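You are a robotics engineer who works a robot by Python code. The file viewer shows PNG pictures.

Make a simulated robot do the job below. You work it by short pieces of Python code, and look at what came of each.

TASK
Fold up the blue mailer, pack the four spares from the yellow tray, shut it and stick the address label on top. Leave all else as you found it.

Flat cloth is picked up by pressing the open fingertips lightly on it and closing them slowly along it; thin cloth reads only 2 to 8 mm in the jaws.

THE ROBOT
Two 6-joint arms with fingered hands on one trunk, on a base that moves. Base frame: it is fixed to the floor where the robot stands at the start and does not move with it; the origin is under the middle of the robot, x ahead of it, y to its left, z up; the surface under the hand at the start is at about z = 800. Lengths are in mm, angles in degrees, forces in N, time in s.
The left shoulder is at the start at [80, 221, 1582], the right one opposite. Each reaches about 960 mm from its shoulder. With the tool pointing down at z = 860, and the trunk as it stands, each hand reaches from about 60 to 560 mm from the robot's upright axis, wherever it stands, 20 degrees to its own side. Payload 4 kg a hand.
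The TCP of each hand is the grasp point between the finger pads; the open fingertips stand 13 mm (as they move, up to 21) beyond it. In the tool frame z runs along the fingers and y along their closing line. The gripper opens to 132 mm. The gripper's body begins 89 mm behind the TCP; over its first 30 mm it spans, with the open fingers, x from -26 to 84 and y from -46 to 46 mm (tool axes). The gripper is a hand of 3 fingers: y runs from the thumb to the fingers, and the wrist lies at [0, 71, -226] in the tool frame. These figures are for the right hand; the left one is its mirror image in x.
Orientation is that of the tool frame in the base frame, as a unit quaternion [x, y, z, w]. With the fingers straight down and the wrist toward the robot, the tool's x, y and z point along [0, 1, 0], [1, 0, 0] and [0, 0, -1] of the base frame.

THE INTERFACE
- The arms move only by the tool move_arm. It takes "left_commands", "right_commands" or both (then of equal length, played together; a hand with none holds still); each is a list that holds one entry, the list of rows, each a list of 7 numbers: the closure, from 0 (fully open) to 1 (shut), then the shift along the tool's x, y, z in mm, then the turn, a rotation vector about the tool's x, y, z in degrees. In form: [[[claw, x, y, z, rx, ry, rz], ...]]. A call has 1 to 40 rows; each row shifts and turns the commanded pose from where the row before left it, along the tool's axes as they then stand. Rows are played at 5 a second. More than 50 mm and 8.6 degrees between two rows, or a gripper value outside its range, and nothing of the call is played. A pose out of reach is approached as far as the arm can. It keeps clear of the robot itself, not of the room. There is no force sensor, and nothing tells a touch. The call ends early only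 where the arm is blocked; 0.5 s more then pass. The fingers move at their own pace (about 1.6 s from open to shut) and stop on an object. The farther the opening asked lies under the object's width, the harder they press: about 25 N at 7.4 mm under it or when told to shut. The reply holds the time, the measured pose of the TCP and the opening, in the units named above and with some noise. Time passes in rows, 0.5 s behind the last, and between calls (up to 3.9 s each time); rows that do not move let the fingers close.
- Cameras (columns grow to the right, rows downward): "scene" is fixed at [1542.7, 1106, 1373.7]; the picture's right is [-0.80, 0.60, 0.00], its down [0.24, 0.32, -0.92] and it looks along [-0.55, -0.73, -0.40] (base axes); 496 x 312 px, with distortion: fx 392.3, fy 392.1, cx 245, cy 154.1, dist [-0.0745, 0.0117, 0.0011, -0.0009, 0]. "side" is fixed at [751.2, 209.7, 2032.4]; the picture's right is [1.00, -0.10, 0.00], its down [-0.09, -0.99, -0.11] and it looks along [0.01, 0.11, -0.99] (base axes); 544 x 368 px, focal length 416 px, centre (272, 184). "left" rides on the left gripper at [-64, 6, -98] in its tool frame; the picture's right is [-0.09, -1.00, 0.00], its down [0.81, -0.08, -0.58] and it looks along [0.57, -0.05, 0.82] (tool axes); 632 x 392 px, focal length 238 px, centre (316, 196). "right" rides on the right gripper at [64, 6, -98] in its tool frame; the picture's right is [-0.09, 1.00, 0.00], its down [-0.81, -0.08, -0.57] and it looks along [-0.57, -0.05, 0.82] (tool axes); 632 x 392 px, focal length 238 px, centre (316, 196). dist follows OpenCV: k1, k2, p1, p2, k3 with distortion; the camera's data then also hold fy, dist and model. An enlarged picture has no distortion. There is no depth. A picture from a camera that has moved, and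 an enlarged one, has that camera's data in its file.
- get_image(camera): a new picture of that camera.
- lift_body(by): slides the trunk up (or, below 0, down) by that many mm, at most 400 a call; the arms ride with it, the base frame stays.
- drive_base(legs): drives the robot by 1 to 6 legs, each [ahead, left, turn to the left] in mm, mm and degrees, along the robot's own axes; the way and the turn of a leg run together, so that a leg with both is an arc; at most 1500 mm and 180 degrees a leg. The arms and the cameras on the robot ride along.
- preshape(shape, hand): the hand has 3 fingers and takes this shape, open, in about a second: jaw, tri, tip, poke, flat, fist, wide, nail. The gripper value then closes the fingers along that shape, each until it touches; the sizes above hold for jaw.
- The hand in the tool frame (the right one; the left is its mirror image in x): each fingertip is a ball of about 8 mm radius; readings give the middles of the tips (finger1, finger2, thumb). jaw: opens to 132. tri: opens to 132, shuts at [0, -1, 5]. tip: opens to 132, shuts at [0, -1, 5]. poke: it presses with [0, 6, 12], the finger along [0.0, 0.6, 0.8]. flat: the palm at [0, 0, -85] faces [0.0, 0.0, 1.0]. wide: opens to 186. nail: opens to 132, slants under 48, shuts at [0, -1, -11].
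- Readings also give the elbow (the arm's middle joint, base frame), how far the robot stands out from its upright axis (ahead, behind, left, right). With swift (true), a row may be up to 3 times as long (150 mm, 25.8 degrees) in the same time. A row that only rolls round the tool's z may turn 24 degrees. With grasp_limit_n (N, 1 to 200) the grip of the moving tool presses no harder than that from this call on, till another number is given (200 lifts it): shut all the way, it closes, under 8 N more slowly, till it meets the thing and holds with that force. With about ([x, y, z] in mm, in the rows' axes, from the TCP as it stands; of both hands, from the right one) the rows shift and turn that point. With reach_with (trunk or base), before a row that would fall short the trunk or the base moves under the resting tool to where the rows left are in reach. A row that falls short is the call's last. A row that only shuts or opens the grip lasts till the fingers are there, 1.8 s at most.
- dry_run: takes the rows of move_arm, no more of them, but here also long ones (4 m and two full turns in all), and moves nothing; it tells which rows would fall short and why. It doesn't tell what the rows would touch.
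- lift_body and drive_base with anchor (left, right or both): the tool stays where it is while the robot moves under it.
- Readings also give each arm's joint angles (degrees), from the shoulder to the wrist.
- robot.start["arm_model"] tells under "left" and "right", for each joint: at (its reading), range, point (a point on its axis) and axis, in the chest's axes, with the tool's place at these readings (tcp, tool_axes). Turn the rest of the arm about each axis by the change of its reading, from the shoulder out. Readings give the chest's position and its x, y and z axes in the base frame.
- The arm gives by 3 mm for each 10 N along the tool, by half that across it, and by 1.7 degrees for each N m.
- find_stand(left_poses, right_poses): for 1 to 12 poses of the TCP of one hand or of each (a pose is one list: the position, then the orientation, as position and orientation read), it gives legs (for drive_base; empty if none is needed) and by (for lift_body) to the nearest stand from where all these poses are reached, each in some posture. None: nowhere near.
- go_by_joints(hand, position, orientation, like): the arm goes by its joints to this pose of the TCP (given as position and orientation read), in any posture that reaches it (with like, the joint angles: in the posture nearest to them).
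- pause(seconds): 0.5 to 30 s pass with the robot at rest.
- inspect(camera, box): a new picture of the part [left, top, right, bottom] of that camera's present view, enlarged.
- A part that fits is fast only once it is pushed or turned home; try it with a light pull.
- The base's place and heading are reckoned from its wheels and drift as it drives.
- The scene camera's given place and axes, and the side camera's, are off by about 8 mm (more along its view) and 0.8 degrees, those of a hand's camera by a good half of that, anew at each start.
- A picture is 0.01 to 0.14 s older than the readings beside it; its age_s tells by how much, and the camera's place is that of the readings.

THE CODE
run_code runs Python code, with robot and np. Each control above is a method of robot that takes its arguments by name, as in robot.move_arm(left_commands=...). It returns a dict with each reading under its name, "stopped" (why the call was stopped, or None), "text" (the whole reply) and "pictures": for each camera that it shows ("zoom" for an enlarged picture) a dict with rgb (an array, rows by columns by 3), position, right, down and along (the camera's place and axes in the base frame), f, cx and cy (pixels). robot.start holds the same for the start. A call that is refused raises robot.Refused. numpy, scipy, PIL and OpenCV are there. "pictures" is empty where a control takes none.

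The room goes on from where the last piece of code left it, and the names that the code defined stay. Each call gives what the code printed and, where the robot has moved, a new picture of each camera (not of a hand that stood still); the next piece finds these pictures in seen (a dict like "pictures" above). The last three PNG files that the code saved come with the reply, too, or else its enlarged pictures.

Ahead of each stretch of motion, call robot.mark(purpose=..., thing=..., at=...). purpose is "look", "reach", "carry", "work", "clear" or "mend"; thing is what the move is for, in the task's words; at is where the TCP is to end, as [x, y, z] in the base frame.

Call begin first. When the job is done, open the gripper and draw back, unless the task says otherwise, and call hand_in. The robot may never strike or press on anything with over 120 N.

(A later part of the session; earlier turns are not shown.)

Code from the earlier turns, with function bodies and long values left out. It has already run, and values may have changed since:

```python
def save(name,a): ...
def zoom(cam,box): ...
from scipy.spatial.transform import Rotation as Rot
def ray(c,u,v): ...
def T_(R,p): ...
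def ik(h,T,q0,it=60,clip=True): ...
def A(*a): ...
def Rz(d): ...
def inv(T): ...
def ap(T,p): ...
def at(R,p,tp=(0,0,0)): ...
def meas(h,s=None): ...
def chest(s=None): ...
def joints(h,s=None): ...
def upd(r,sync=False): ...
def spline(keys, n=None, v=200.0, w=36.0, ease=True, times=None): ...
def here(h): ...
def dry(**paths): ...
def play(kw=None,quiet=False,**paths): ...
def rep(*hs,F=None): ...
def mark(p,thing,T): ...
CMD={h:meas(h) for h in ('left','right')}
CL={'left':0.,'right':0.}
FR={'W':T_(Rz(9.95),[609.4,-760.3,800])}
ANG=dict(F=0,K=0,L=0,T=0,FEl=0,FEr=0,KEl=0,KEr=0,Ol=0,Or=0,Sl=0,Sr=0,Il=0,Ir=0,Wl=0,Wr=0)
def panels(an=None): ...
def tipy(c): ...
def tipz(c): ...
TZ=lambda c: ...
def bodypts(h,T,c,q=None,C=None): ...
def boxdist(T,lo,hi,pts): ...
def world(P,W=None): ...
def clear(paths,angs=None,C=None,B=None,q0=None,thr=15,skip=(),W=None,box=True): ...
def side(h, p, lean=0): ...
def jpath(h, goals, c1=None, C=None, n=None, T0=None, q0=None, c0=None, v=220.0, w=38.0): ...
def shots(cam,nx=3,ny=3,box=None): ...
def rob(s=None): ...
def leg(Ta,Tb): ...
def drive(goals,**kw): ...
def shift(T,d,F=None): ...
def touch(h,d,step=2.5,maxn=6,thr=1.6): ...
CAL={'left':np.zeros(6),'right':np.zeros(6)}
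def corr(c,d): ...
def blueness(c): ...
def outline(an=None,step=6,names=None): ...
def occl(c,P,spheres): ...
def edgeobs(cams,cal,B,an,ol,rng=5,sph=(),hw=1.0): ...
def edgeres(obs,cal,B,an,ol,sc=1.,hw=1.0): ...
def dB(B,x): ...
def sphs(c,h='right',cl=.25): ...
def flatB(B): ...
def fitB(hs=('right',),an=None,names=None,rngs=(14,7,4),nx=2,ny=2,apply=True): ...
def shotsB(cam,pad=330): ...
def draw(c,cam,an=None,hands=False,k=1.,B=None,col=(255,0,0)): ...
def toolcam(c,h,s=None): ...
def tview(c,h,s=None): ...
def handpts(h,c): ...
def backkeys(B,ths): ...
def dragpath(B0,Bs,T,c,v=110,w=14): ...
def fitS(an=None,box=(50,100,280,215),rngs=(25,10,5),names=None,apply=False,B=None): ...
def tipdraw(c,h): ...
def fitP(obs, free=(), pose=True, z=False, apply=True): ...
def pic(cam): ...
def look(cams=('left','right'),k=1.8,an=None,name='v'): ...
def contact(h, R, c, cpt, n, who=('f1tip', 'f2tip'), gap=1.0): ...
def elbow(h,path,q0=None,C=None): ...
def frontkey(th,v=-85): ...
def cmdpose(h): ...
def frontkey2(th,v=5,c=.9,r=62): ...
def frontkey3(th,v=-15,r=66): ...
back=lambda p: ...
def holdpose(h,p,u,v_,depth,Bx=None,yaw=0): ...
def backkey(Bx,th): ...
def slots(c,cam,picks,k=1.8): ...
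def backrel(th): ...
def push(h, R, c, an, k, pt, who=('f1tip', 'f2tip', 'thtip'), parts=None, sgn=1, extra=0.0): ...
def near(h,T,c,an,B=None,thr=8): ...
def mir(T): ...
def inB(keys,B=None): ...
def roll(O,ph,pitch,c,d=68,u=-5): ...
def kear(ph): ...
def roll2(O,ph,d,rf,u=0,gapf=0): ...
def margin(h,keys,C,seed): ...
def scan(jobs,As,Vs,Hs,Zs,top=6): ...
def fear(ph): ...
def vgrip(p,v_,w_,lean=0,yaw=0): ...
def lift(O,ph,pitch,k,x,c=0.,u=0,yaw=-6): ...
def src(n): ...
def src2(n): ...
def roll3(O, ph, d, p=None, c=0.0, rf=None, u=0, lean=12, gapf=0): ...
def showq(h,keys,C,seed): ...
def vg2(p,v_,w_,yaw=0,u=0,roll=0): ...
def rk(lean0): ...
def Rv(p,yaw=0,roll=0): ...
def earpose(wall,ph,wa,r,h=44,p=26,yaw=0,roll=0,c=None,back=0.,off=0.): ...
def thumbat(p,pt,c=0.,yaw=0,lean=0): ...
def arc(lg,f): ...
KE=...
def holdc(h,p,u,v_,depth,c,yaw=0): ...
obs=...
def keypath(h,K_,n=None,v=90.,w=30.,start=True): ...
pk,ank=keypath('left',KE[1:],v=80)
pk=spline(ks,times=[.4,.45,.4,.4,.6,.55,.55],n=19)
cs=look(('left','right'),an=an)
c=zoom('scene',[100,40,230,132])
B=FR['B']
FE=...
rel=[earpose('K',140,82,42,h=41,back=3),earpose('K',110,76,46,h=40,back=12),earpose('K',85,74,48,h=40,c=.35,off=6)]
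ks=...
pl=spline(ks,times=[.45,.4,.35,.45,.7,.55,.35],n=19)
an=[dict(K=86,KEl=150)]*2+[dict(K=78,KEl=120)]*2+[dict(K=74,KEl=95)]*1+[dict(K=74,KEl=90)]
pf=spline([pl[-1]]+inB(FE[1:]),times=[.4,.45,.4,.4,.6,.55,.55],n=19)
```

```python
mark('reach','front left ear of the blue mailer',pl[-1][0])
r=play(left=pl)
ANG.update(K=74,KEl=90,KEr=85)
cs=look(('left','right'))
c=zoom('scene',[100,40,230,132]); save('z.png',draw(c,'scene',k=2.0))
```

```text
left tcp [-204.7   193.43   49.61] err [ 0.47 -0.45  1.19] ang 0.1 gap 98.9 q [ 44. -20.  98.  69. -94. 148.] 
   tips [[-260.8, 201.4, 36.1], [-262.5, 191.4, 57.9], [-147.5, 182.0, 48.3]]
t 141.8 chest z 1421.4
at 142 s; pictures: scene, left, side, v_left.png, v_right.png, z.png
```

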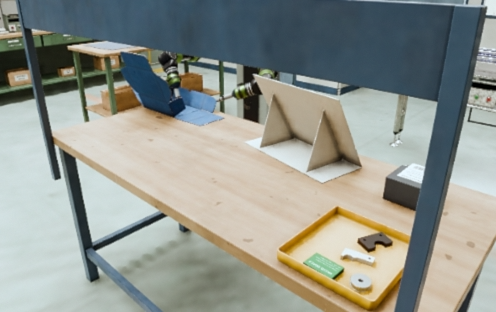

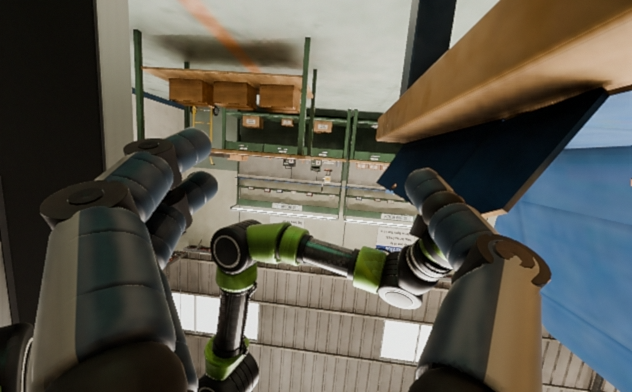

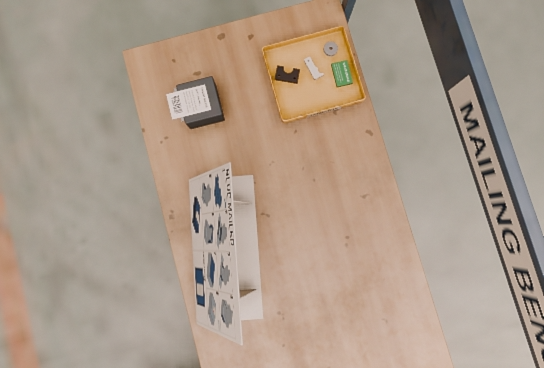

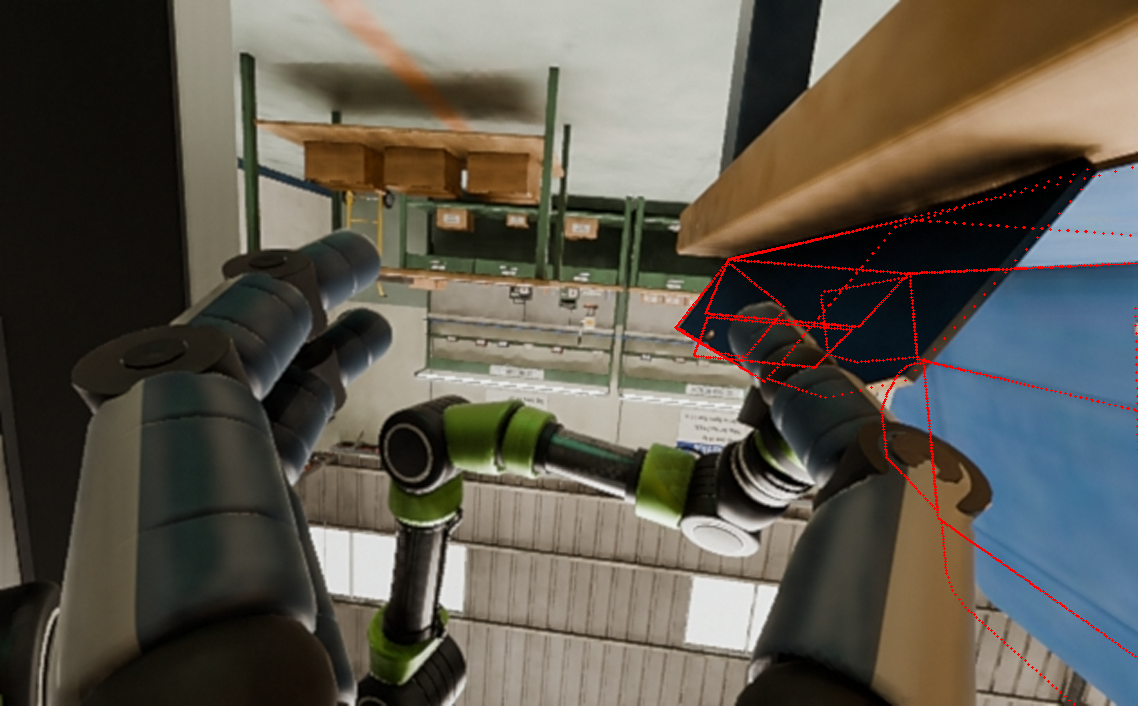

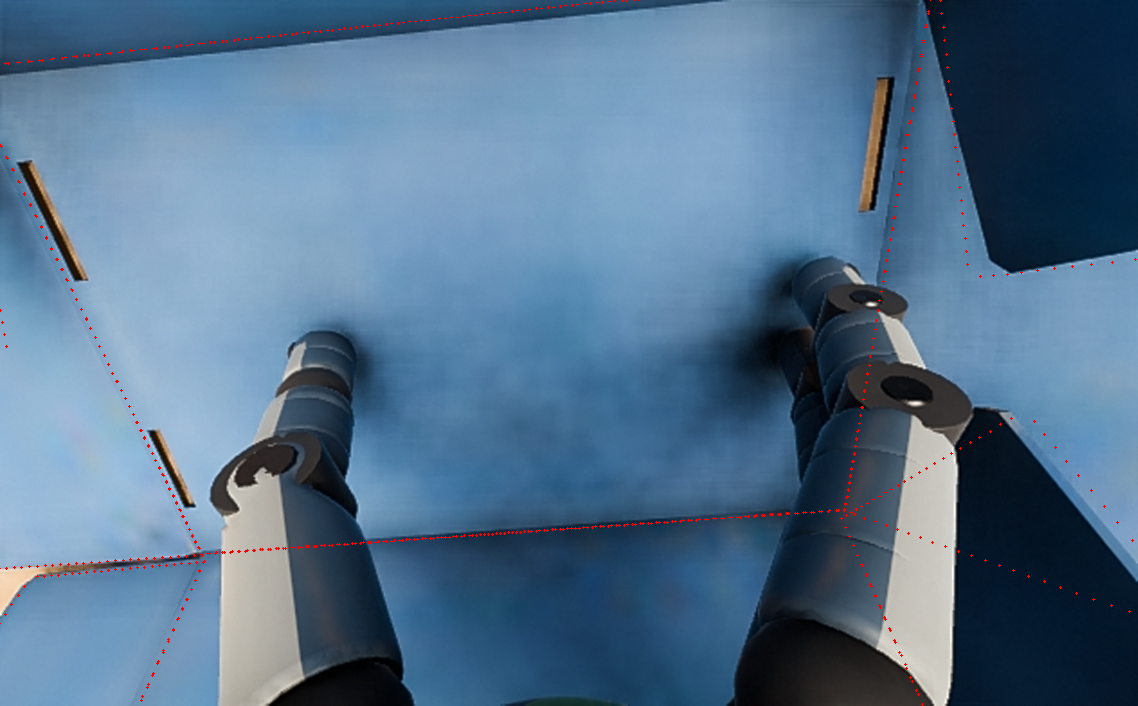

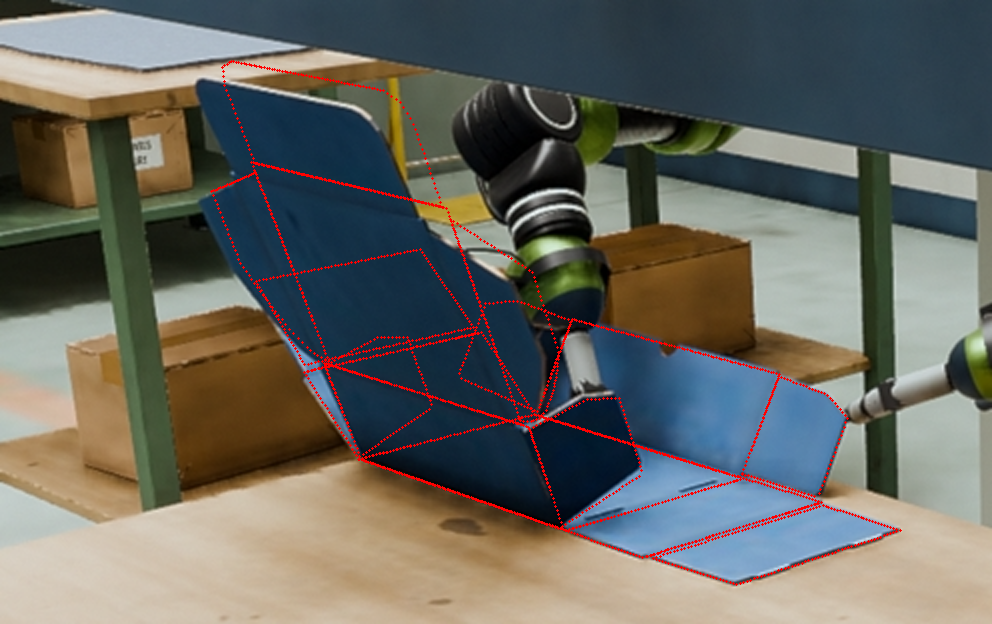

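```python
ANG.update(K=70,KEr=82)
pf=spline([here('left')]+inB(FE[1:]),times=[.4,.45,.4,.4,.6,.55,.55],n=19)
q=clear(dict(left=pf,right=[here('right')]),dict(F=90,FEl=171),skip=('B','FEl','F','table'))
print('hold vs upright front wall',near('right',inv(FR['B'])@meas('right'),0,dict(F=91,FEr=88),thr=25))
mark('work','front left ear of the blue mailer',pf[-1][0])
r=play(left=pf)
an=dict(F=90,FEl=171)
cs=look(('left','right'),an=an)
```

```text
left n 19 max err 0.0 qmin [ 11. -19.  92.  69. -93. 149.] qmax [ 43. -13.  97.  74. -56. 162.] end [ 11. -14.  92.  74. -56. 162.] maxstep 4
right n 19 max err 0.0 qmin [-17.  -1.  94.  35. -71.  96.] qmax [-17.  -1.  94.  35. -71.  96.] end [-17.  -1.  94.  35. -71.  96.] maxstep 0
  near: l cam-Il 11@17; l cam-Ol 11@18; l cam-Sl 11@17; r tip-Or 14@0
hold vs upright front wall ['B-f2tip -0', 'FEr-f2tip 14', 'KEr-f1tip 24', 'Or-f2tip 15']
left tcp [-77.77  89.38  45.71] err [ 1.57 -0.62  0.74] ang 0.4 gap 17.0 q [ 11. -14.  93.  74. -56. 162.] 
   tips [[-90.2, 91.2, 34.3], [-92.3, 81.5, 54.3], [-69.2, 87.6, 45.3]]
t 146.2 chest z 1421.4
at 146 s; pictures: scene, left, side, v_left.png, v_right.png
```

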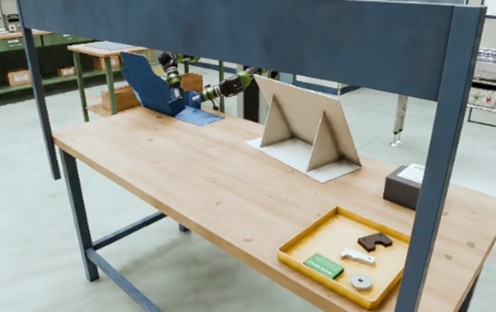

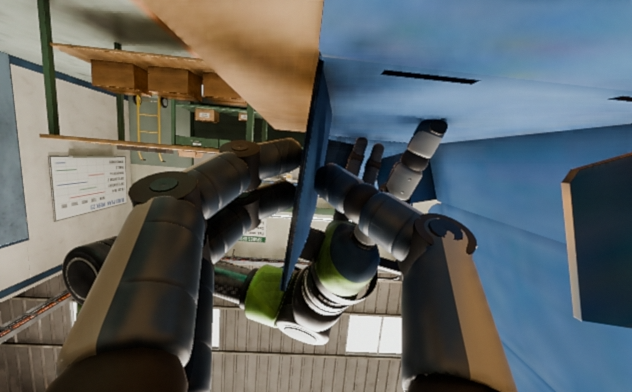

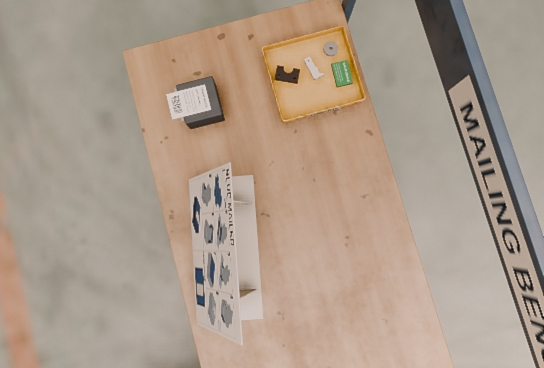

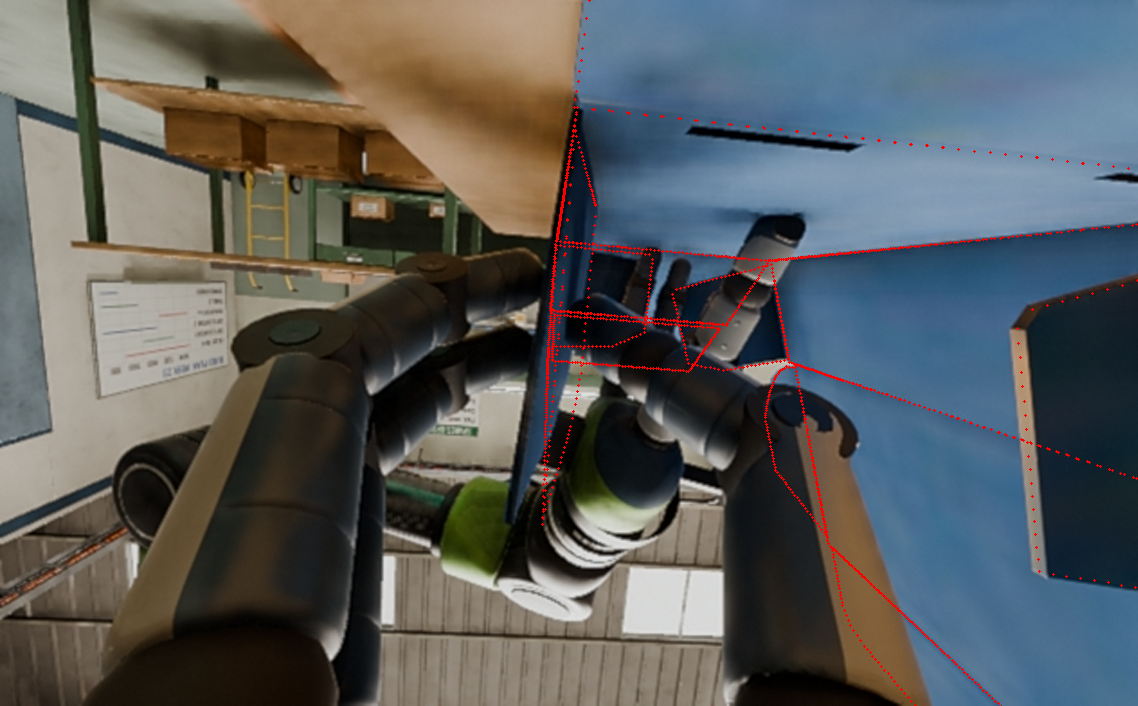

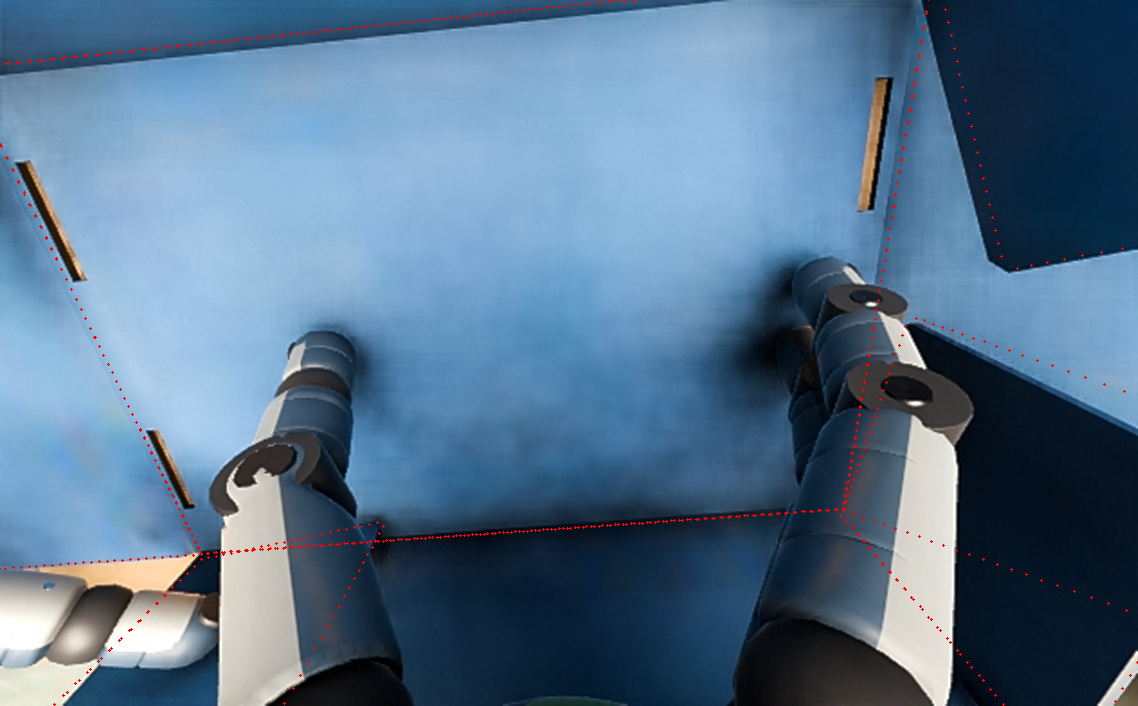

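```python
rel=[earpose('F',140,82,42,h=41,back=3),earpose('F',110,77,46,h=40,back=12),earpose('F',85,75,48,h=40,c=.35,off=6)]
ks=[here('left')]+inB(rel)+[(B@at(Rv(26,-3),[-60,152,58]),.15),(B@at(Rv(26,-8),[10,146,56]),0.)]
pl=spline(ks,times=[.45,.4,.35,.35,.45],n=12)
an=[dict(F=86,FEl=150)]*2+[dict(F=78,FEl=120)]*2+[dict(F=75,FEl=95)]*1+[dict(F=75,FEl=90)]
q=clear(dict(left=pl,right=[here('right')]),an,skip=('B',))
print([near('left',inv(B)@T,c,dict(F=75,FEl=90),thr=10) for T,c in pl[6:]])
```

```text
left n 12 max err 0.0 qmin [ 11. -15.  74.  72. -70. 159.] qmax [ 23.   6.  94.  74. -56. 162.] end [ 17.   6.  74.  73. -69. 159.] maxstep 6
right n 12 max err 0.0 qmin [-17.  -1.  94.  35. -71.  96.] qmax [-17.  -1.  94.  35. -71.  96.] end [-17.  -1.  94.  35. -71.  96.] maxstep 0
  near: l fing-F 1@2; l tip-F -3@2; l fing-FEl -9@2; l tip-FEl -9@0; l cam-Il 12@0; l tip-K 11@11; l fing-KEl 6@11; l tip-KEl 0@11; l cam-Ol 11@0; l cam-Sl 12@0; l cam-table 13@0; r tip-Or 14@0; r fing-table -0@0; r tip-table -6@0
[['FEl-thtip 9'], [], [], ['KEl-thtip 9'], ['KEl-thtip 4'], ['KEl-thtip 0']]
at 146 s; pictures: none, as the robot has not moved
```

```python
ks=[here('left')]+inB(rel)+[(B@at(Rv(26,-3),[-60,156,58]),.15),(B@at(Rv(26,-8),[10,157,58]),0.)]
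pl=spline(ks,times=[.45,.4,.35,.35,.45],n=12)
print([near('left',inv(B)@T,c,dict(F=75,FEl=90),thr=10) for T,c in pl[6:]])
mark('reach','front and back walls of the blue mailer',pl[-1][0])
r=play(left=pl)
r=upd(robot.preshape(shape='wide',hand='left'));CL['left']=0.
print(r['left_fingertips'],r['left_finger_gap']);rep('left')
ANG.update(F=75,FEl=90)
cs=look(('left','right'))
c=zoom('scene',[100,40,230,132]); save('z.png',draw(c,'scene',k=2.0))
```

```text
[['FEl-thtip 9'], [], [], [], [], []]
left tcp [ 11.2  154.86  56.01] err [ 1.2  -2.14 -1.99] ang 0.2 gap 131.9 q [ 18.   5.  75.  73. -70. 159.] 
   tips [[-62.1, 165.4, 42.8], [-63.7, 154.2, 63.4], [85.4, 140.5, 54.6]]
t 149.6 chest z 1421.2
[[-10.9, 102.5, -11.7], [12.2, 101.5, -11.3], [-0.4, -101.9, -13.9]] 186.0
left tcp [ 10.75 154.64  55.81] err [ 0.75 -2.36 -2.19] ang 0.3 gap 186.0 q [ 18.   5.  75.  73. -70. 159.] 
   tips [[-88.6, 184.0, 50.9], [-89.1, 173.5, 71.6], [113.4, 153.1, 61.6]]
t 150.5 chest z 1421.2
at 151 s; pictures: scene, left, side, v_left.png, v_right.png, z.png
```

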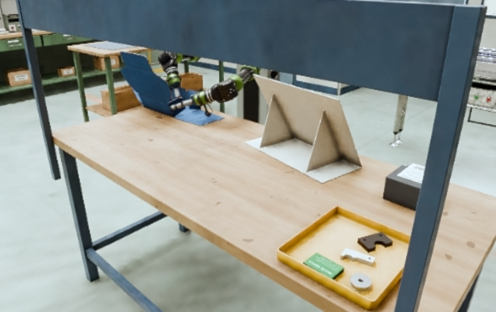

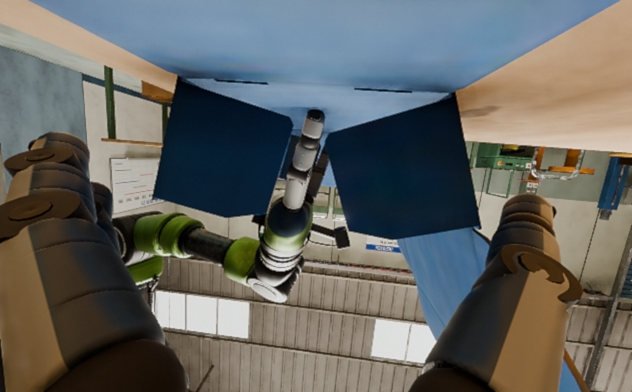

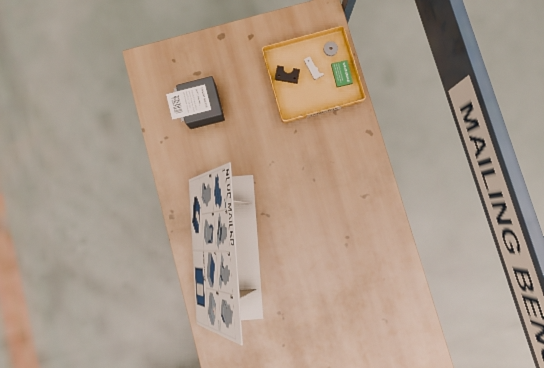

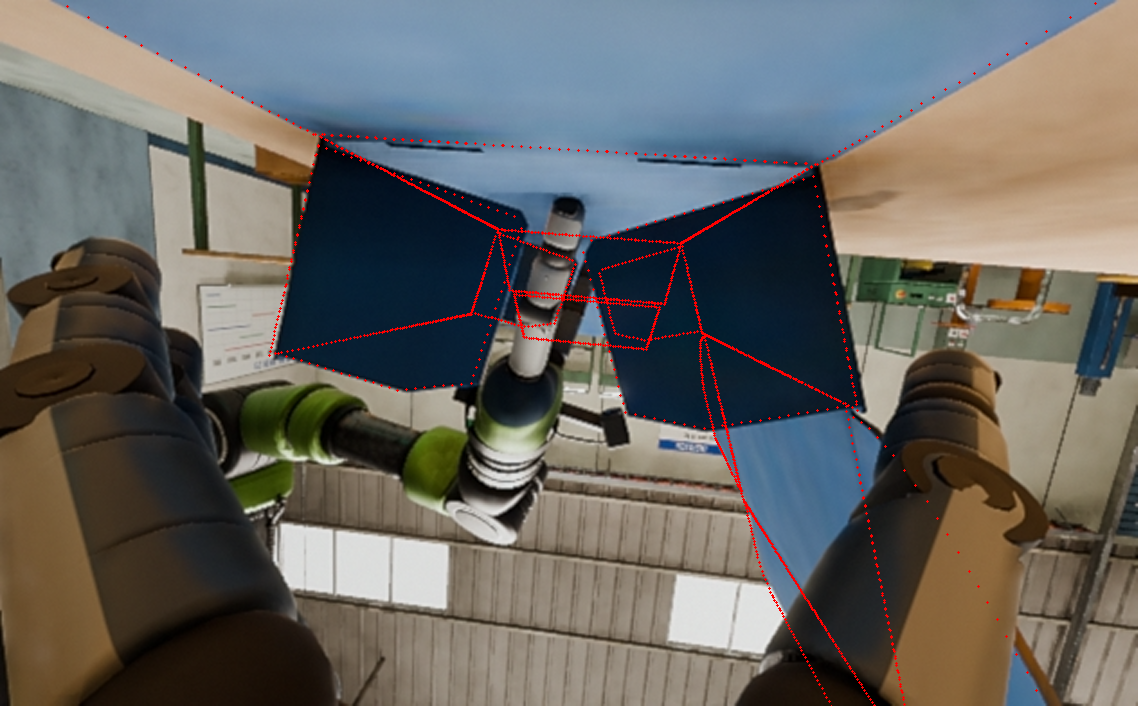

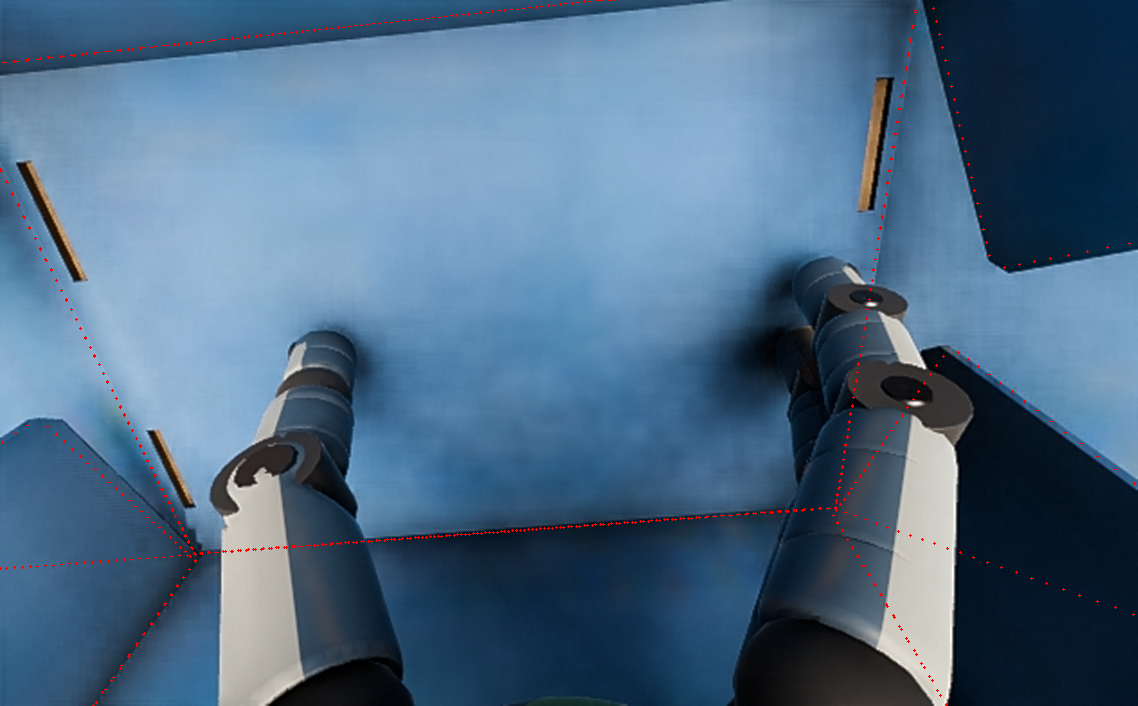

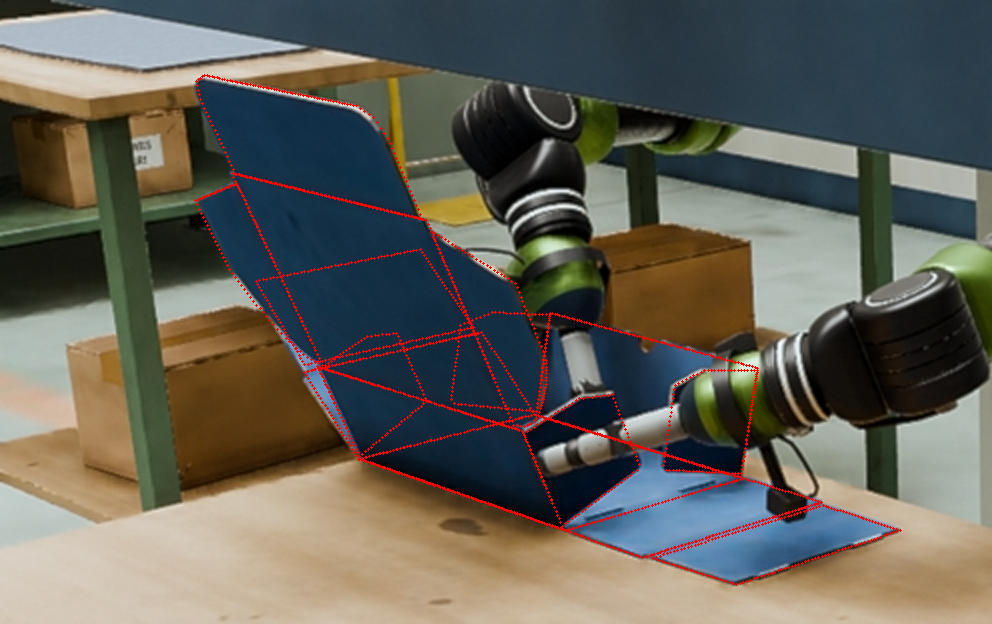

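```python
c=corr(cs['left'],CAL['left']);M=meas('left');Mi=inv(M)
def onx(uv,x,k=1.8):
    o,d=ray(c,uv[0]/k,uv[1]/k);o=ap(Mi,o);d=Mi[:3,:3]@d;return (o+d*(x-o[0])/d[0]).round(1)
print('f j1',onx((57,288),-22),'f j2',onx((65,374),-24),'th j1',onx((965,378),-10),'th j2',onx((975,490),-13))
CMD['left']=cmdpose('left');rep('left')
z=zoom('left',[440,170,632,392]);z2=zoom('left',[0,110,192,332])
save('a.png',np.hstack([np.clip(z2['rgb']*1.8,0,255),np.clip(z['rgb']*1.8,0,255)]))
```

```text
f j1 [-22.   87.7 -33.7] f j2 [-24.   64.5 -57. ] th j1 [-10.  -92.6 -22.4] th j2 [-13.  -63.5 -57.6]
left tcp [ 10.75 154.64  55.81] err [ 0.17 -2.05 -2.25] ang 0.2 gap 186.0 q [ 18.   5.  75.  73. -70. 159.] 
   tips [[-88.6, 184.0, 50.9], [-89.1, 173.5, 71.6], [113.4, 153.1, 61.6]]
t 150.5 chest z 1421.2
at 151 s; pictures: scene, side, a.png
```

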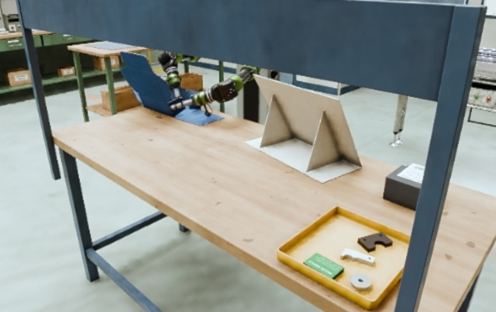

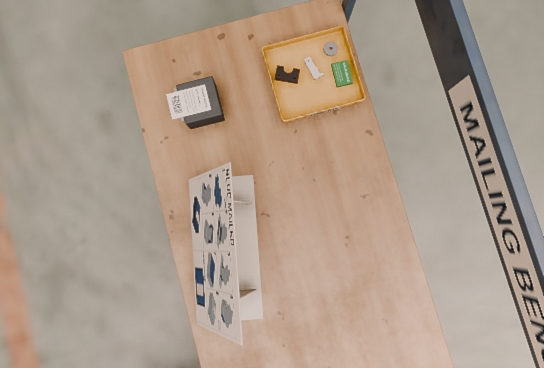

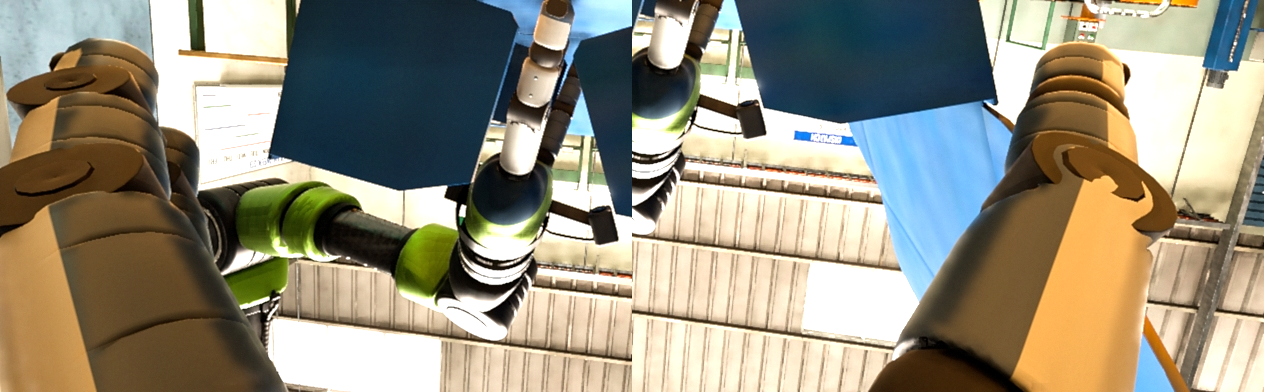

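```python
SHAPE={'left':'wide','right':'jaw'}
_hp_jaw=handpts if '_hp_jaw' not in globals() else _hp_jaw
def handpts(h,c):
    if SHAPE[h]!='wide': return _hp_jaw(h,c)
    if c>=.29: return _hp_jaw(h,(c-.29)/.71)
    P,N=_hp_jaw(h,0.);s=1 if h=='right' else -1;Q=[]
    def seg(a,b,r0,r1,n):
        for t in np.linspace(0,1,n)[1:]: Q.append(np.r_[A(*a)*(1-t)+A(*b)*t,r0*(1-t)+r1*t])
    for x,sg,z0 in ((12,1,-11.5),(-12,1,-11.5),(0,-1,-13.9)):
        tp=(x*s,sg*102,z0);j1=(x*s,sg*87.5,-34.5);j2=(x*s,sg*64.5,-57);j3=(x*s,sg*26,-90)
        Q.append(A(*tp,8.3));seg(tp,j1,8.3,9.5,5);seg(j1,j2,9.5,10.5,5);seg(j2,j3,10.5,10,7)
    Q=np.array(Q);t=c/.29;P=P.copy();P[:len(Q)]=Q*(1-t)+P[:len(Q)]*t
    return P,N
def vth(pt,yaw,p=28,roll=0): return at(Rv(p,yaw,roll),pt,[0,-102,-13.9])
for v_ in (118,116,114,112,110,108):
    for yaw in (-2,0):
        T=at(Rv(28,yaw),[0,v_,47],[0,0,-13]);print(v_,yaw,near('left',T,0,dict(F=90,K=90),thr=5))
VK=[(vth((114,117,46),-8),0.,dict(K=72)),(vth((97,118,46),-7),0.,dict(K=89)),(vth((97,118,47),0),0.,dict(K=89,F=78))]
for T,c,an in VK:
    P,N=bodypts('left',T,c);print(near('left',T,c,an,thr=8),'low %.0f'%(P[:,2]-P[:,3]).min(),P[[n.endswith('tip') for n in N],:3].round(0).tolist())
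```

```text
118 -2 ['F-f2 1', 'K-th 2', 'FEl-f2 1', 'KEl-th 2']
118 0 ['F-f2 -0', 'K-th 4', 'FEl-f2 -0', 'KEl-th 4']
116 -2 ['F-f2 0', 'K-th 1', 'FEl-f2 0', 'KEl-th 1']
116 0 ['F-f2 -1', 'K-th 2', 'FEl-f2 -1', 'KEl-th 2']
114 -2 ['F-f2 -1', 'K-th -0', 'FEl-f2 -1', 'KEl-th -0']
114 0 ['F-f2 -3', 'K-th 1', 'FEl-f2 -3', 'KEl-th 1']
112 -2 ['F-f2 -2', 'K-th -2', 'FEl-f2 -2', 'KEl-th -2']
112 0 ['F-f2 -4', 'K-th -0', 'FEl-f2 -4', 'KEl-th -0']
110 -2 ['F-f2 -4', 'K-th -3', 'FEl-f2 -4', 'KEl-th -3']
110 0 ['F-f2 -5', 'K-th -2', 'FEl-f2 -5', 'KEl-th -2']
108 -2 ['F-f2 -5', 'K-th -4', 'FEl-f2 -5', 'KEl-th -4']
108 0 ['F-f2 -6', 'K-th -3', 'FEl-f2 -6', 'KEl-th -3']
['K-th 0', 'FEl-f2tip 6', 'KEl-th 0'] low 10 [[-88.0, 149.0, 34.0], [-89.0, 138.0, 55.0], [114.0, 117.0, 46.0]]
['F-f2tip 7', 'K-th 0', 'FEl-f2tip 7', 'KEl-th 0'] low 10 [[-105.0, 146.0, 34.0], [-106.0, 135.0, 55.0], [97.0, 118.0, 46.0]]
['F-f2 -7', 'K-th -1', 'FEl-f2 -7', 'KEl-th -1'] low 11 [[-107.0, 122.0, 35.0], [-107.0, 110.0, 56.0], [97.0, 118.0, 47.0]]
at 151 s; pictures: none, as the robot has not moved
```

```python
VF=at(Rv(28,-3),[0,114,47],[0,0,-13])
ks=[here('left'),(B@vth((116,134,50),-8),0.),(B@vth((113,118,47),-8),0.),(B@vth((96.5,119,47),-7),0.),(B@vth((97,119,47),-2),0.),(B@VF,0.)]
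pl=spline(ks,times=[.4,.35,.5,.5,.5],n=13)
r=dry(left=pl)
mark('work','front and back walls of the blue mailer',pl[-1][0])
r=play(left=pl)
an=dict(F=90,K=90,FEl=91,KEl=91,FEr=86,KEr=86)
cs=look(('left','right'),an=an)
c=zoom('scene',[100,40,230,132]); save('z.png',draw(c,'scene',an=an,k=2.0))
```

```text
DRY: every row is in reach
left fingertips at the last pose, as now bent (base frame): [[594.0, -513.0, 837.0], [596.0, -524.0, 858.0], [796.0, -489.0, 848.0]]
left tcp [ -0.53 106.6   41.31] err [0.07 4.06 0.41] ang 0.7 gap 185.3 q [ 11.  -1.  81.  72. -58. 162.] 
   tips [[-101.6, 128.3, 36.7], [-103.0, 116.4, 58.8], [102.9, 115.0, 47.4]]
t 153.9 chest z 1421.8
at 154 s; pictures: scene, left, side, v_left.png, v_right.png, z.png
```

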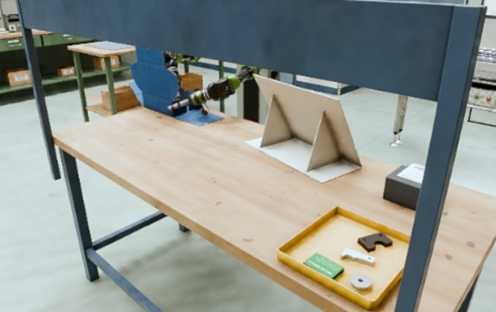

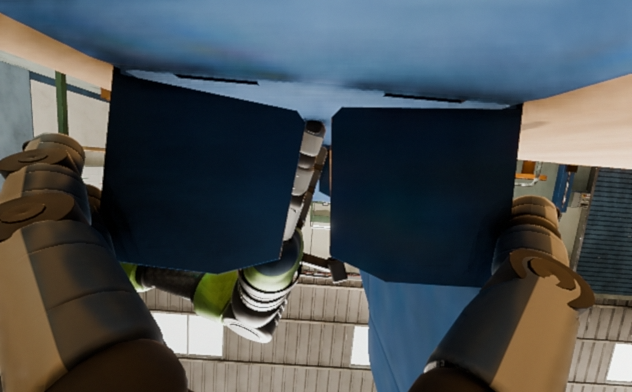

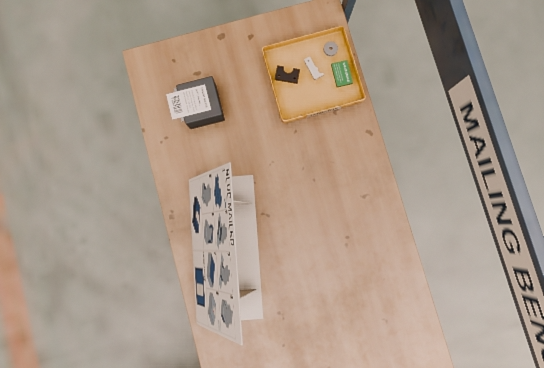

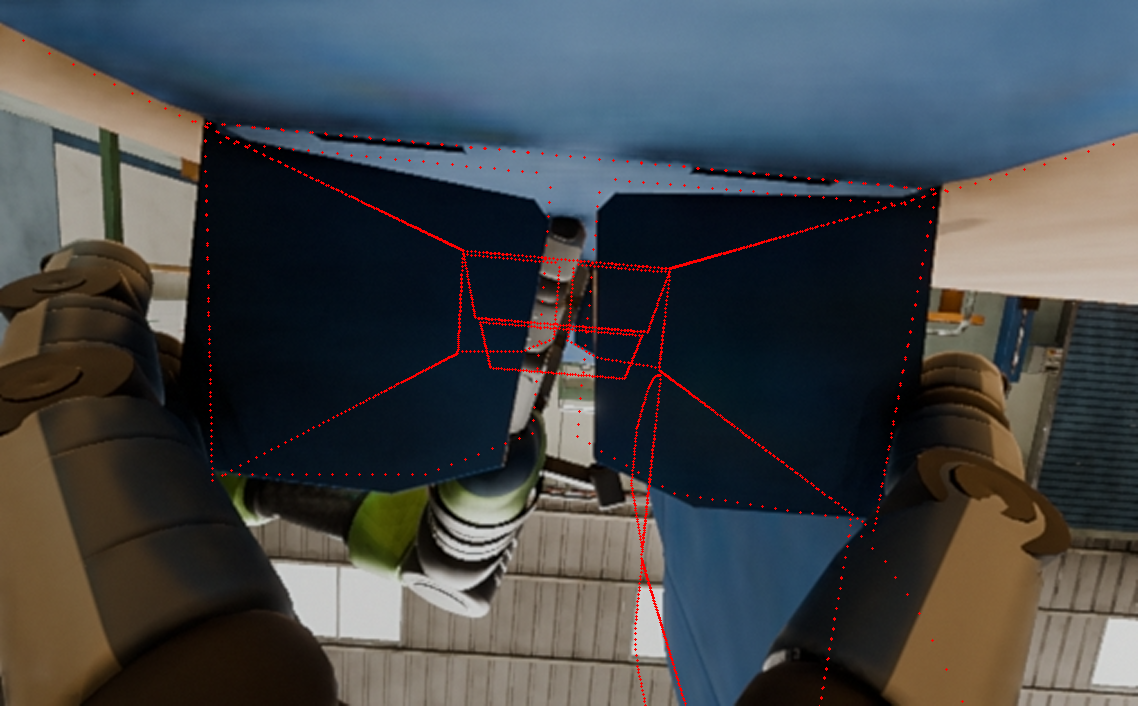

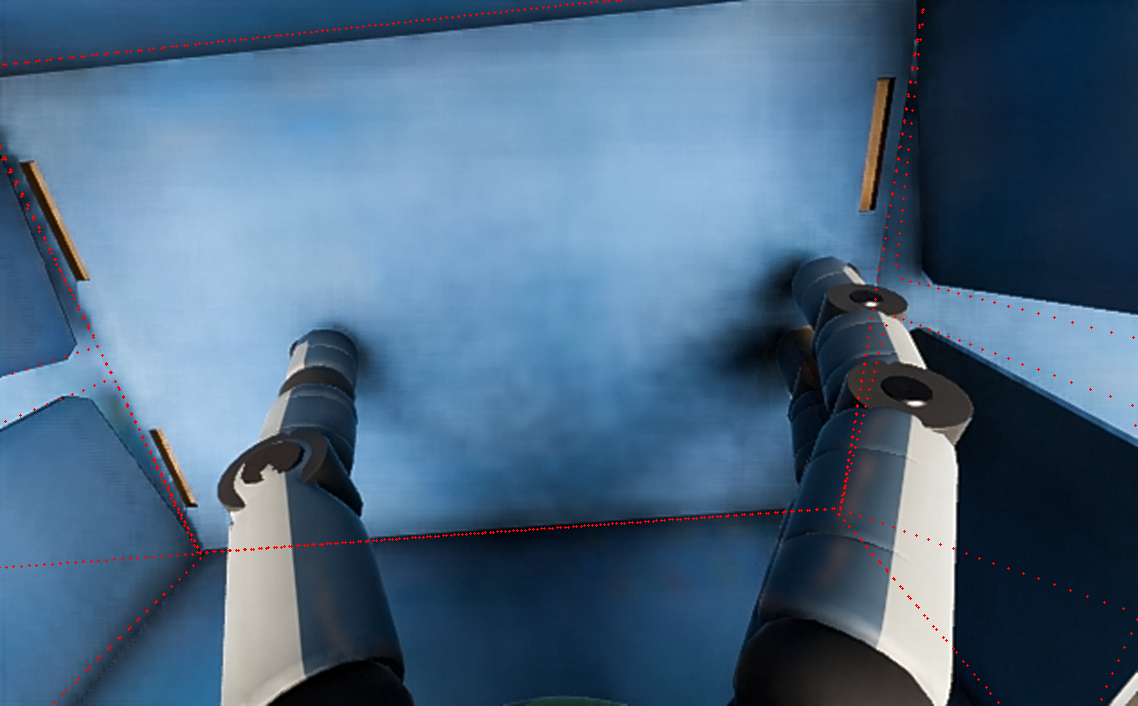

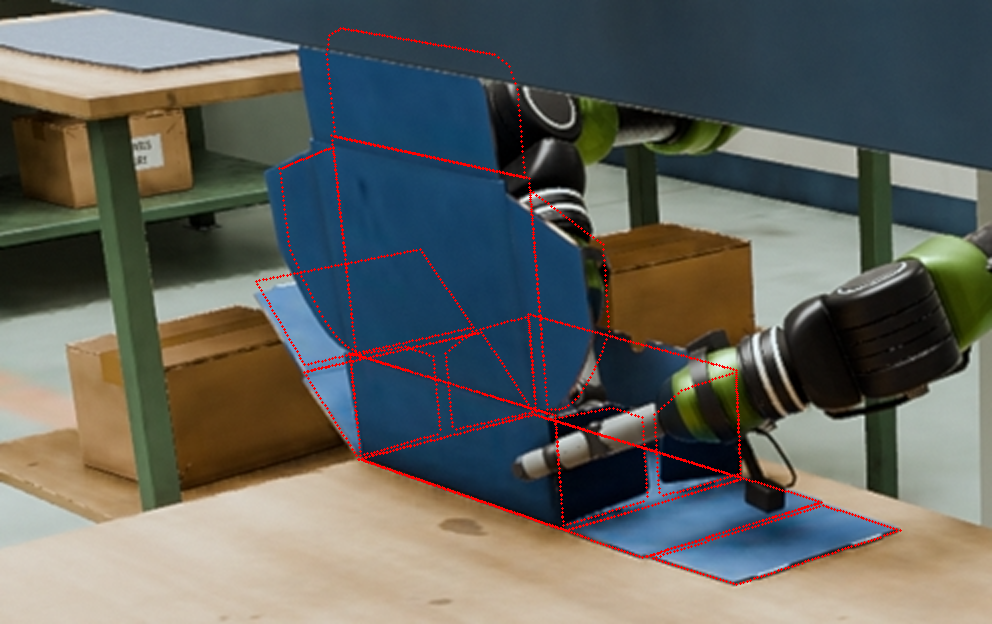

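```python
c=cs['left'];k=1.8
ANG.update(F=85,K=85,FEl=91,KEl=91,FEr=84,KEr=84)
obs=[(c,'left',A(533,199)/k,'FEl',(-85,195)),(c,'left',A(547,217)/k,'FEl',(-88,198.5)),(c,'left',A(504,467)/k,'FEl',(-146,198.5)),(c,'left',A(388,492)/k,'FEl',(-158.5,173)),
     (c,'left',A(616,193)/k,'KEl',(85,195)),(c,'left',A(598,208)/k,'KEl',(88,198.5)),(c,'left',A(595,459)/k,'KEl',(146,198.5)),(c,'left',A(694,506)/k,'KEl',(158.5,173))]
obs+=slots(cs['right'],'right',[((28,161),(59.5,118.4)),((84,279),(26,118.4)),((156,430),(-26,118.4)),((192,506),(-59.5,118.4)),((886,78),(59.5,-118.4)),((867,211),(26,-118.4))])
fitP(obs,free=('F','K','FEl','KEl'))
```

```text
fitP d [-0.2  0.  -0.1  0. ] {'F': 84.6, 'K': 86.9, 'FEl': 88.0, 'KEl': 88.7} res [0.5 0.7 0.6 0.9 0.5 0.6 0.8 0.7 0.7 0.6 0.9 0.5 1.1 0.9]
box in W [125.09 117.11   0.79] yaw 0.8
at 154 s; pictures: none, as the robot has not moved
```

```python
B=FR['B'];C=chest()
def roll4(O,ph,d,p=None,c=0.,rf=None,u=0,lean=0,yaw=0,gapf=0,off=0.,sS=.5):
    an=dict(Or=O,Sr=ph*sS,Ir=ph*(1-sS),FEr=90,KEr=90,F=89,K=89);pan=panels(an)
    a=ap(pan['Ir'][0],[u,-214-d,-10.3-off])
    if rf is not None:
        b=ap(pan['Or'][0],[u,-124.5-rf,-9.3-gapf]);s=np.linalg.norm(a-b);e=(a-b)/s
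        p=np.degrees(np.arctan2(e[1],e[2]));c=float(np.clip(1-(s/2-8.3)/66,0,1))
        R=side('right',p);R=Rot.from_rotvec(R[:,1]*np.radians(lean)).as_matrix()@R
        return at(R,(a+b)/2,[0,0,4.5]),c,an
    R=side('right',p);R=Rz(yaw)@Rot.from_rotvec(R[:,1]*np.radians(lean)).as_matrix()@R
    return at(R,a,[0,-tipy(c)-1,4.5]),c,an
for p,c,lean,yaw in [(20,.1,20,0),(20,.1,30,0),(25,.2,25,0),(25,.2,15,0),(25,.2,25,-10),(25,.2,35,0),(30,.2,25,0),(25,.3,25,0),(25,.2,0,-25)]:
    T,c_,an=roll4(42,0,62,p=p,c=c,lean=lean,yaw=yaw,off=0)
    q,e=ik('right',inv(C)@B@T,[39,12,60,94,-112,61],80,clip=False)
    print((p,c,lean,yaw),T[:3,3].round(0),T[:3,2].round(2),q.round(0),round(e),near('right',T,c,an,thr=5))
```

```text
(20, 0.1, 20, 0) [  -2. -271.   31.] [ 0.34  0.88 -0.32] [  41.   28.   20.   90. -123.   46.] 25 ['Ir-thtip 2']
(20, 0.1, 30, 0) [  -2. -271.   31.] [ 0.5   0.81 -0.3 ] [  42.   29.   12.   92. -118.   35.] 0 ['Ir-thtip 2']
(25, 0.2, 25, 0) [  -2. -274.   39.] [ 0.42  0.82 -0.38] [  42.   22.   33.   92. -117.   48.] 0 ['Ir-thtip 2']
(25, 0.2, 15, 0) [  -1. -274.   40.] [ 0.26  0.88 -0.41] [  40.   28.   26.   86. -122.   50.] 8 ['Ir-thtip 2']
(25, 0.2, 25, -10) [  -7. -273.   39.] [ 0.56  0.74 -0.38] [  43.   11.   50.   99. -110.   54.] 0 ['Ir-thtip 2']
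(25, 0.2, 35, 0) [  -3. -273.   39.] [ 0.57  0.74 -0.35] [  43.   14.   44.   98. -113.   48.] 0 ['Ir-thtip 2']
(30, 0.2, 25, 0) [  -2. -278.   42.] [ 0.42  0.78 -0.45] [  42.   18.   44.   91. -115.   52.] 0 ['Ir-thtip 2']
(25, 0.3, 25, 0) [  -2. -271.   45.] [ 0.42  0.82 -0.38] [  41.   20.   38.   93. -117.   51.] 0 ['Ir-th 2']
(25, 0.2, 0, -25) [ -13. -271.   40.] [ 0.38  0.82 -0.42] [  42.   16.   44.   95. -112.   64.] 0 ['Ir-thtip 2']
at 154 s; pictures: none, as the robot has not moved
```

```python
CMD['right']=cmdpose('right');CMD['left']=cmdpose('left')
ANG.update(F=88,K=89)
R0=roll4(42,0,62,p=28,c=.25,lean=15,yaw=-18,off=12)
RK=[roll4(46,1,62,p=28,c=.25,lean=15,yaw=-18),roll4(68,8,63,p=30,c=.22,lean=15,yaw=-12),roll4(88,18,64,p=34,c=.2,lean=15,yaw=-6),roll4(90,45,66,p=43,c=.25,lean=14,yaw=-2),
    roll4(90,72,66,rf=64,lean=12,gapf=3),roll4(90,100,64,rf=60,lean=12),roll4(90,125,62,rf=52,lean=12),roll4(90,150,60,rf=42,lean=12),roll4(90,170,58,rf=32,lean=12)]
for T,c,an in [R0]+RK: print(T[:3,3].round(0),round(c,2),near('right',T,c,an,thr=6))
showq('right',inB([R0]+RK),C,joints('right'))
H=inv(B)@CMD['right']
def sp(p,lean,yaw): R=side('right',p);return Rz(yaw)@Rot.from_rotvec(R[:,1]*np.radians(lean)).as_matrix()@R
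ks=[here('right'),(B@shift(H,[-4,4,40]),.12),(B@T_(sp(84,17,0),[-18,-50,112]),.3),(B@T_(sp(68,17,-6),[-18,-170,170]),.3),(B@T_(sp(46,16,-13),[-14,-290,128]),.28),(B@T_(sp(33,15,-17),[-12,-312,68]),.25),(B@R0[0],R0[1])]
pr=spline(ks,v=230,w=38)
Lh=B@shift(inv(B)@CMD['left'],[1,2,0])
pl=[(Lh,.03)]*3;pr=[here('right')]*2+pr
print(len(pr))
q=clear(dict(left=pl,right=pr),skip=('B',),thr=20)
r=dry(left=pl,right=pr)
```

```text
[ -11. -281.   35.] 0.25 []
[ -11. -266.   53.] 0.25 ['Ir-thtip 2']
[  -8. -216.   92.] 0.22 ['Ir-thtip 2']
[  -5. -157.  105.] 0.2 ['Ir-thtip 1']
[  -3. -126.  103.] 0.25 ['Ir-thtip 1']
[  -1. -102.   95.] 0.42 ['FEr-f2tip 4', 'Or-f2tip 1', 'Ir-thtip 1']
[ -1. -96.  77.] 0.5 ['FEr-f2tip 1', 'KEr-f1tip 3', 'Or-f2tip -1', 'Ir-thtip 1']
[ -1. -99.  60.] 0.58 ['FEr-f2tip 2', 'KEr-f1tip 2', 'Or-f2tip -1', 'Ir-thtip 1']
[  -1. -106.   45.] 0.72 ['FEr-f2tip 2', 'KEr-f1tip 2', 'Or-f1tip -0', 'Ir-thtip 1']
[  -1. -116.   35.] 0.86 ['FEr-f2tip 2', 'KEr-f1tip 2', 'Or-f1tip -1', 'Ir-thtip 1']
    r [  44.   11.   53.   95. -109.   59.] e0 elbow [ 155. -299. -361.]
    r [  42.    7.   61.   97. -106.   64.] e0 elbow [ 138. -280. -368.]
    r [  36.    3.   75.   98. -104.   72.] e0 elbow [ 122. -256. -373.]
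    r [  27.    0.   83.   96. -100.   76.] e0 elbow [ 113. -242. -375.]
    r [ 20.   0.  88.  88. -98.  79.] e0 elbow [ 114. -237. -375.]
    r [ 13.   0.  94.  77. -95.  83.] e0 elbow [ 116. -232. -375.]
    r [  5.  -1. 100.  59. -90.  88.] e0 elbow [ 108. -226. -376.]
    r [ -2.  -1. 102.  45. -87.  91.] e0 elbow [ 107. -222. -376.]
    r [ -6.  -1. 101.  35. -86.  93.] e0 elbow [ 109. -220. -376.]
    r [ -5.  -1. 100.  34. -85.  92.] e0 elbow [ 108. -220. -376.]
16
left n 16 max err 0.0 qmin [ 10.  -0.  80.  72. -58. 162.] qmax [ 10.  -0.  80.  72. -58. 162.] end [ 10.  -0.  80.  72. -58. 162.] maxstep 0
right n 16 max err 0.0 qmin [ -17.   -6.   53.   34. -109.   59.] qmax [ 46.  11. 119.  95. -71. 100.] end [  44.   11.   53.   95. -109.   59.] maxstep 15
  near: l fing-F -4@0; l tip-F 6@0; l fing-FEl -4@0; l tip-FEl 6@0; l cam-Il 10@0; l fing-K -3@0; l tip-K 7@0; l fing-KEl -3@0; l tip-KEl 11@0; l fing-L 20@0; l cam-Ol 16@0; l cam-Sl 13@0; l fing-Wl 18@0; l cam-table 12@0; r fing-FEr 20@0; r tip-FEr 19@0; r fing-Ir 13@15; r tip-Ir 8@9; r tip-KEr 19@0; r fing-Or 17@0; r tip-Or 14@0; r fing-table -0@0; r tip-table -6@0
DRY: every row is in reach
left fingertips at the last pose, as now bent (base frame): [[594.0, -510.0, 837.0], [595.0, -521.0, 858.0], [797.0, -487.0, 848.0]]
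right fingertips at the last pose, as now bent (base frame): [[768.0, -928.0, 769.0], [746.0, -920.0, 766.0], [766.0, -855.0, 899.0]]
at 154 s; pictures: scene, side
```

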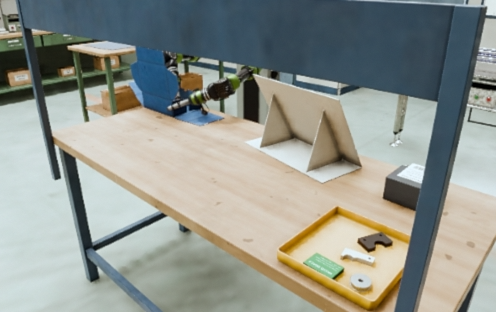

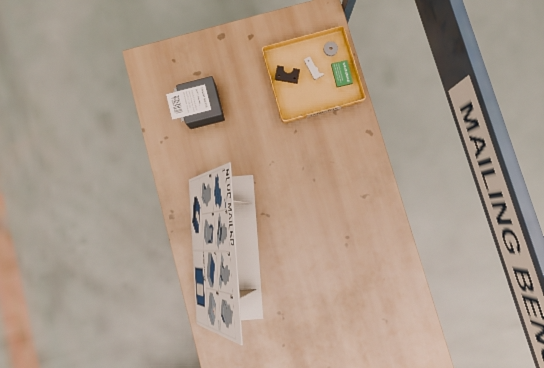

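```python
mark('work','front and back walls of the blue mailer',Lh)
r=play(left=[(Lh,.03)]*2)
cs=look(('left',))
```

```text
left tcp [  1.64 106.98  41.71] err [1.92 2.68 1.12] ang 0.6 gap 181.2 q [ 11.  -1.  81.  71. -58. 162.] 
   tips [[-95.5, 125.0, 35.8], [-97.8, 115.5, 57.4], [100.8, 113.9, 46.9]]
t 154.8 chest z 1421.9
at 155 s; pictures: scene, left, side, v_left.png
```

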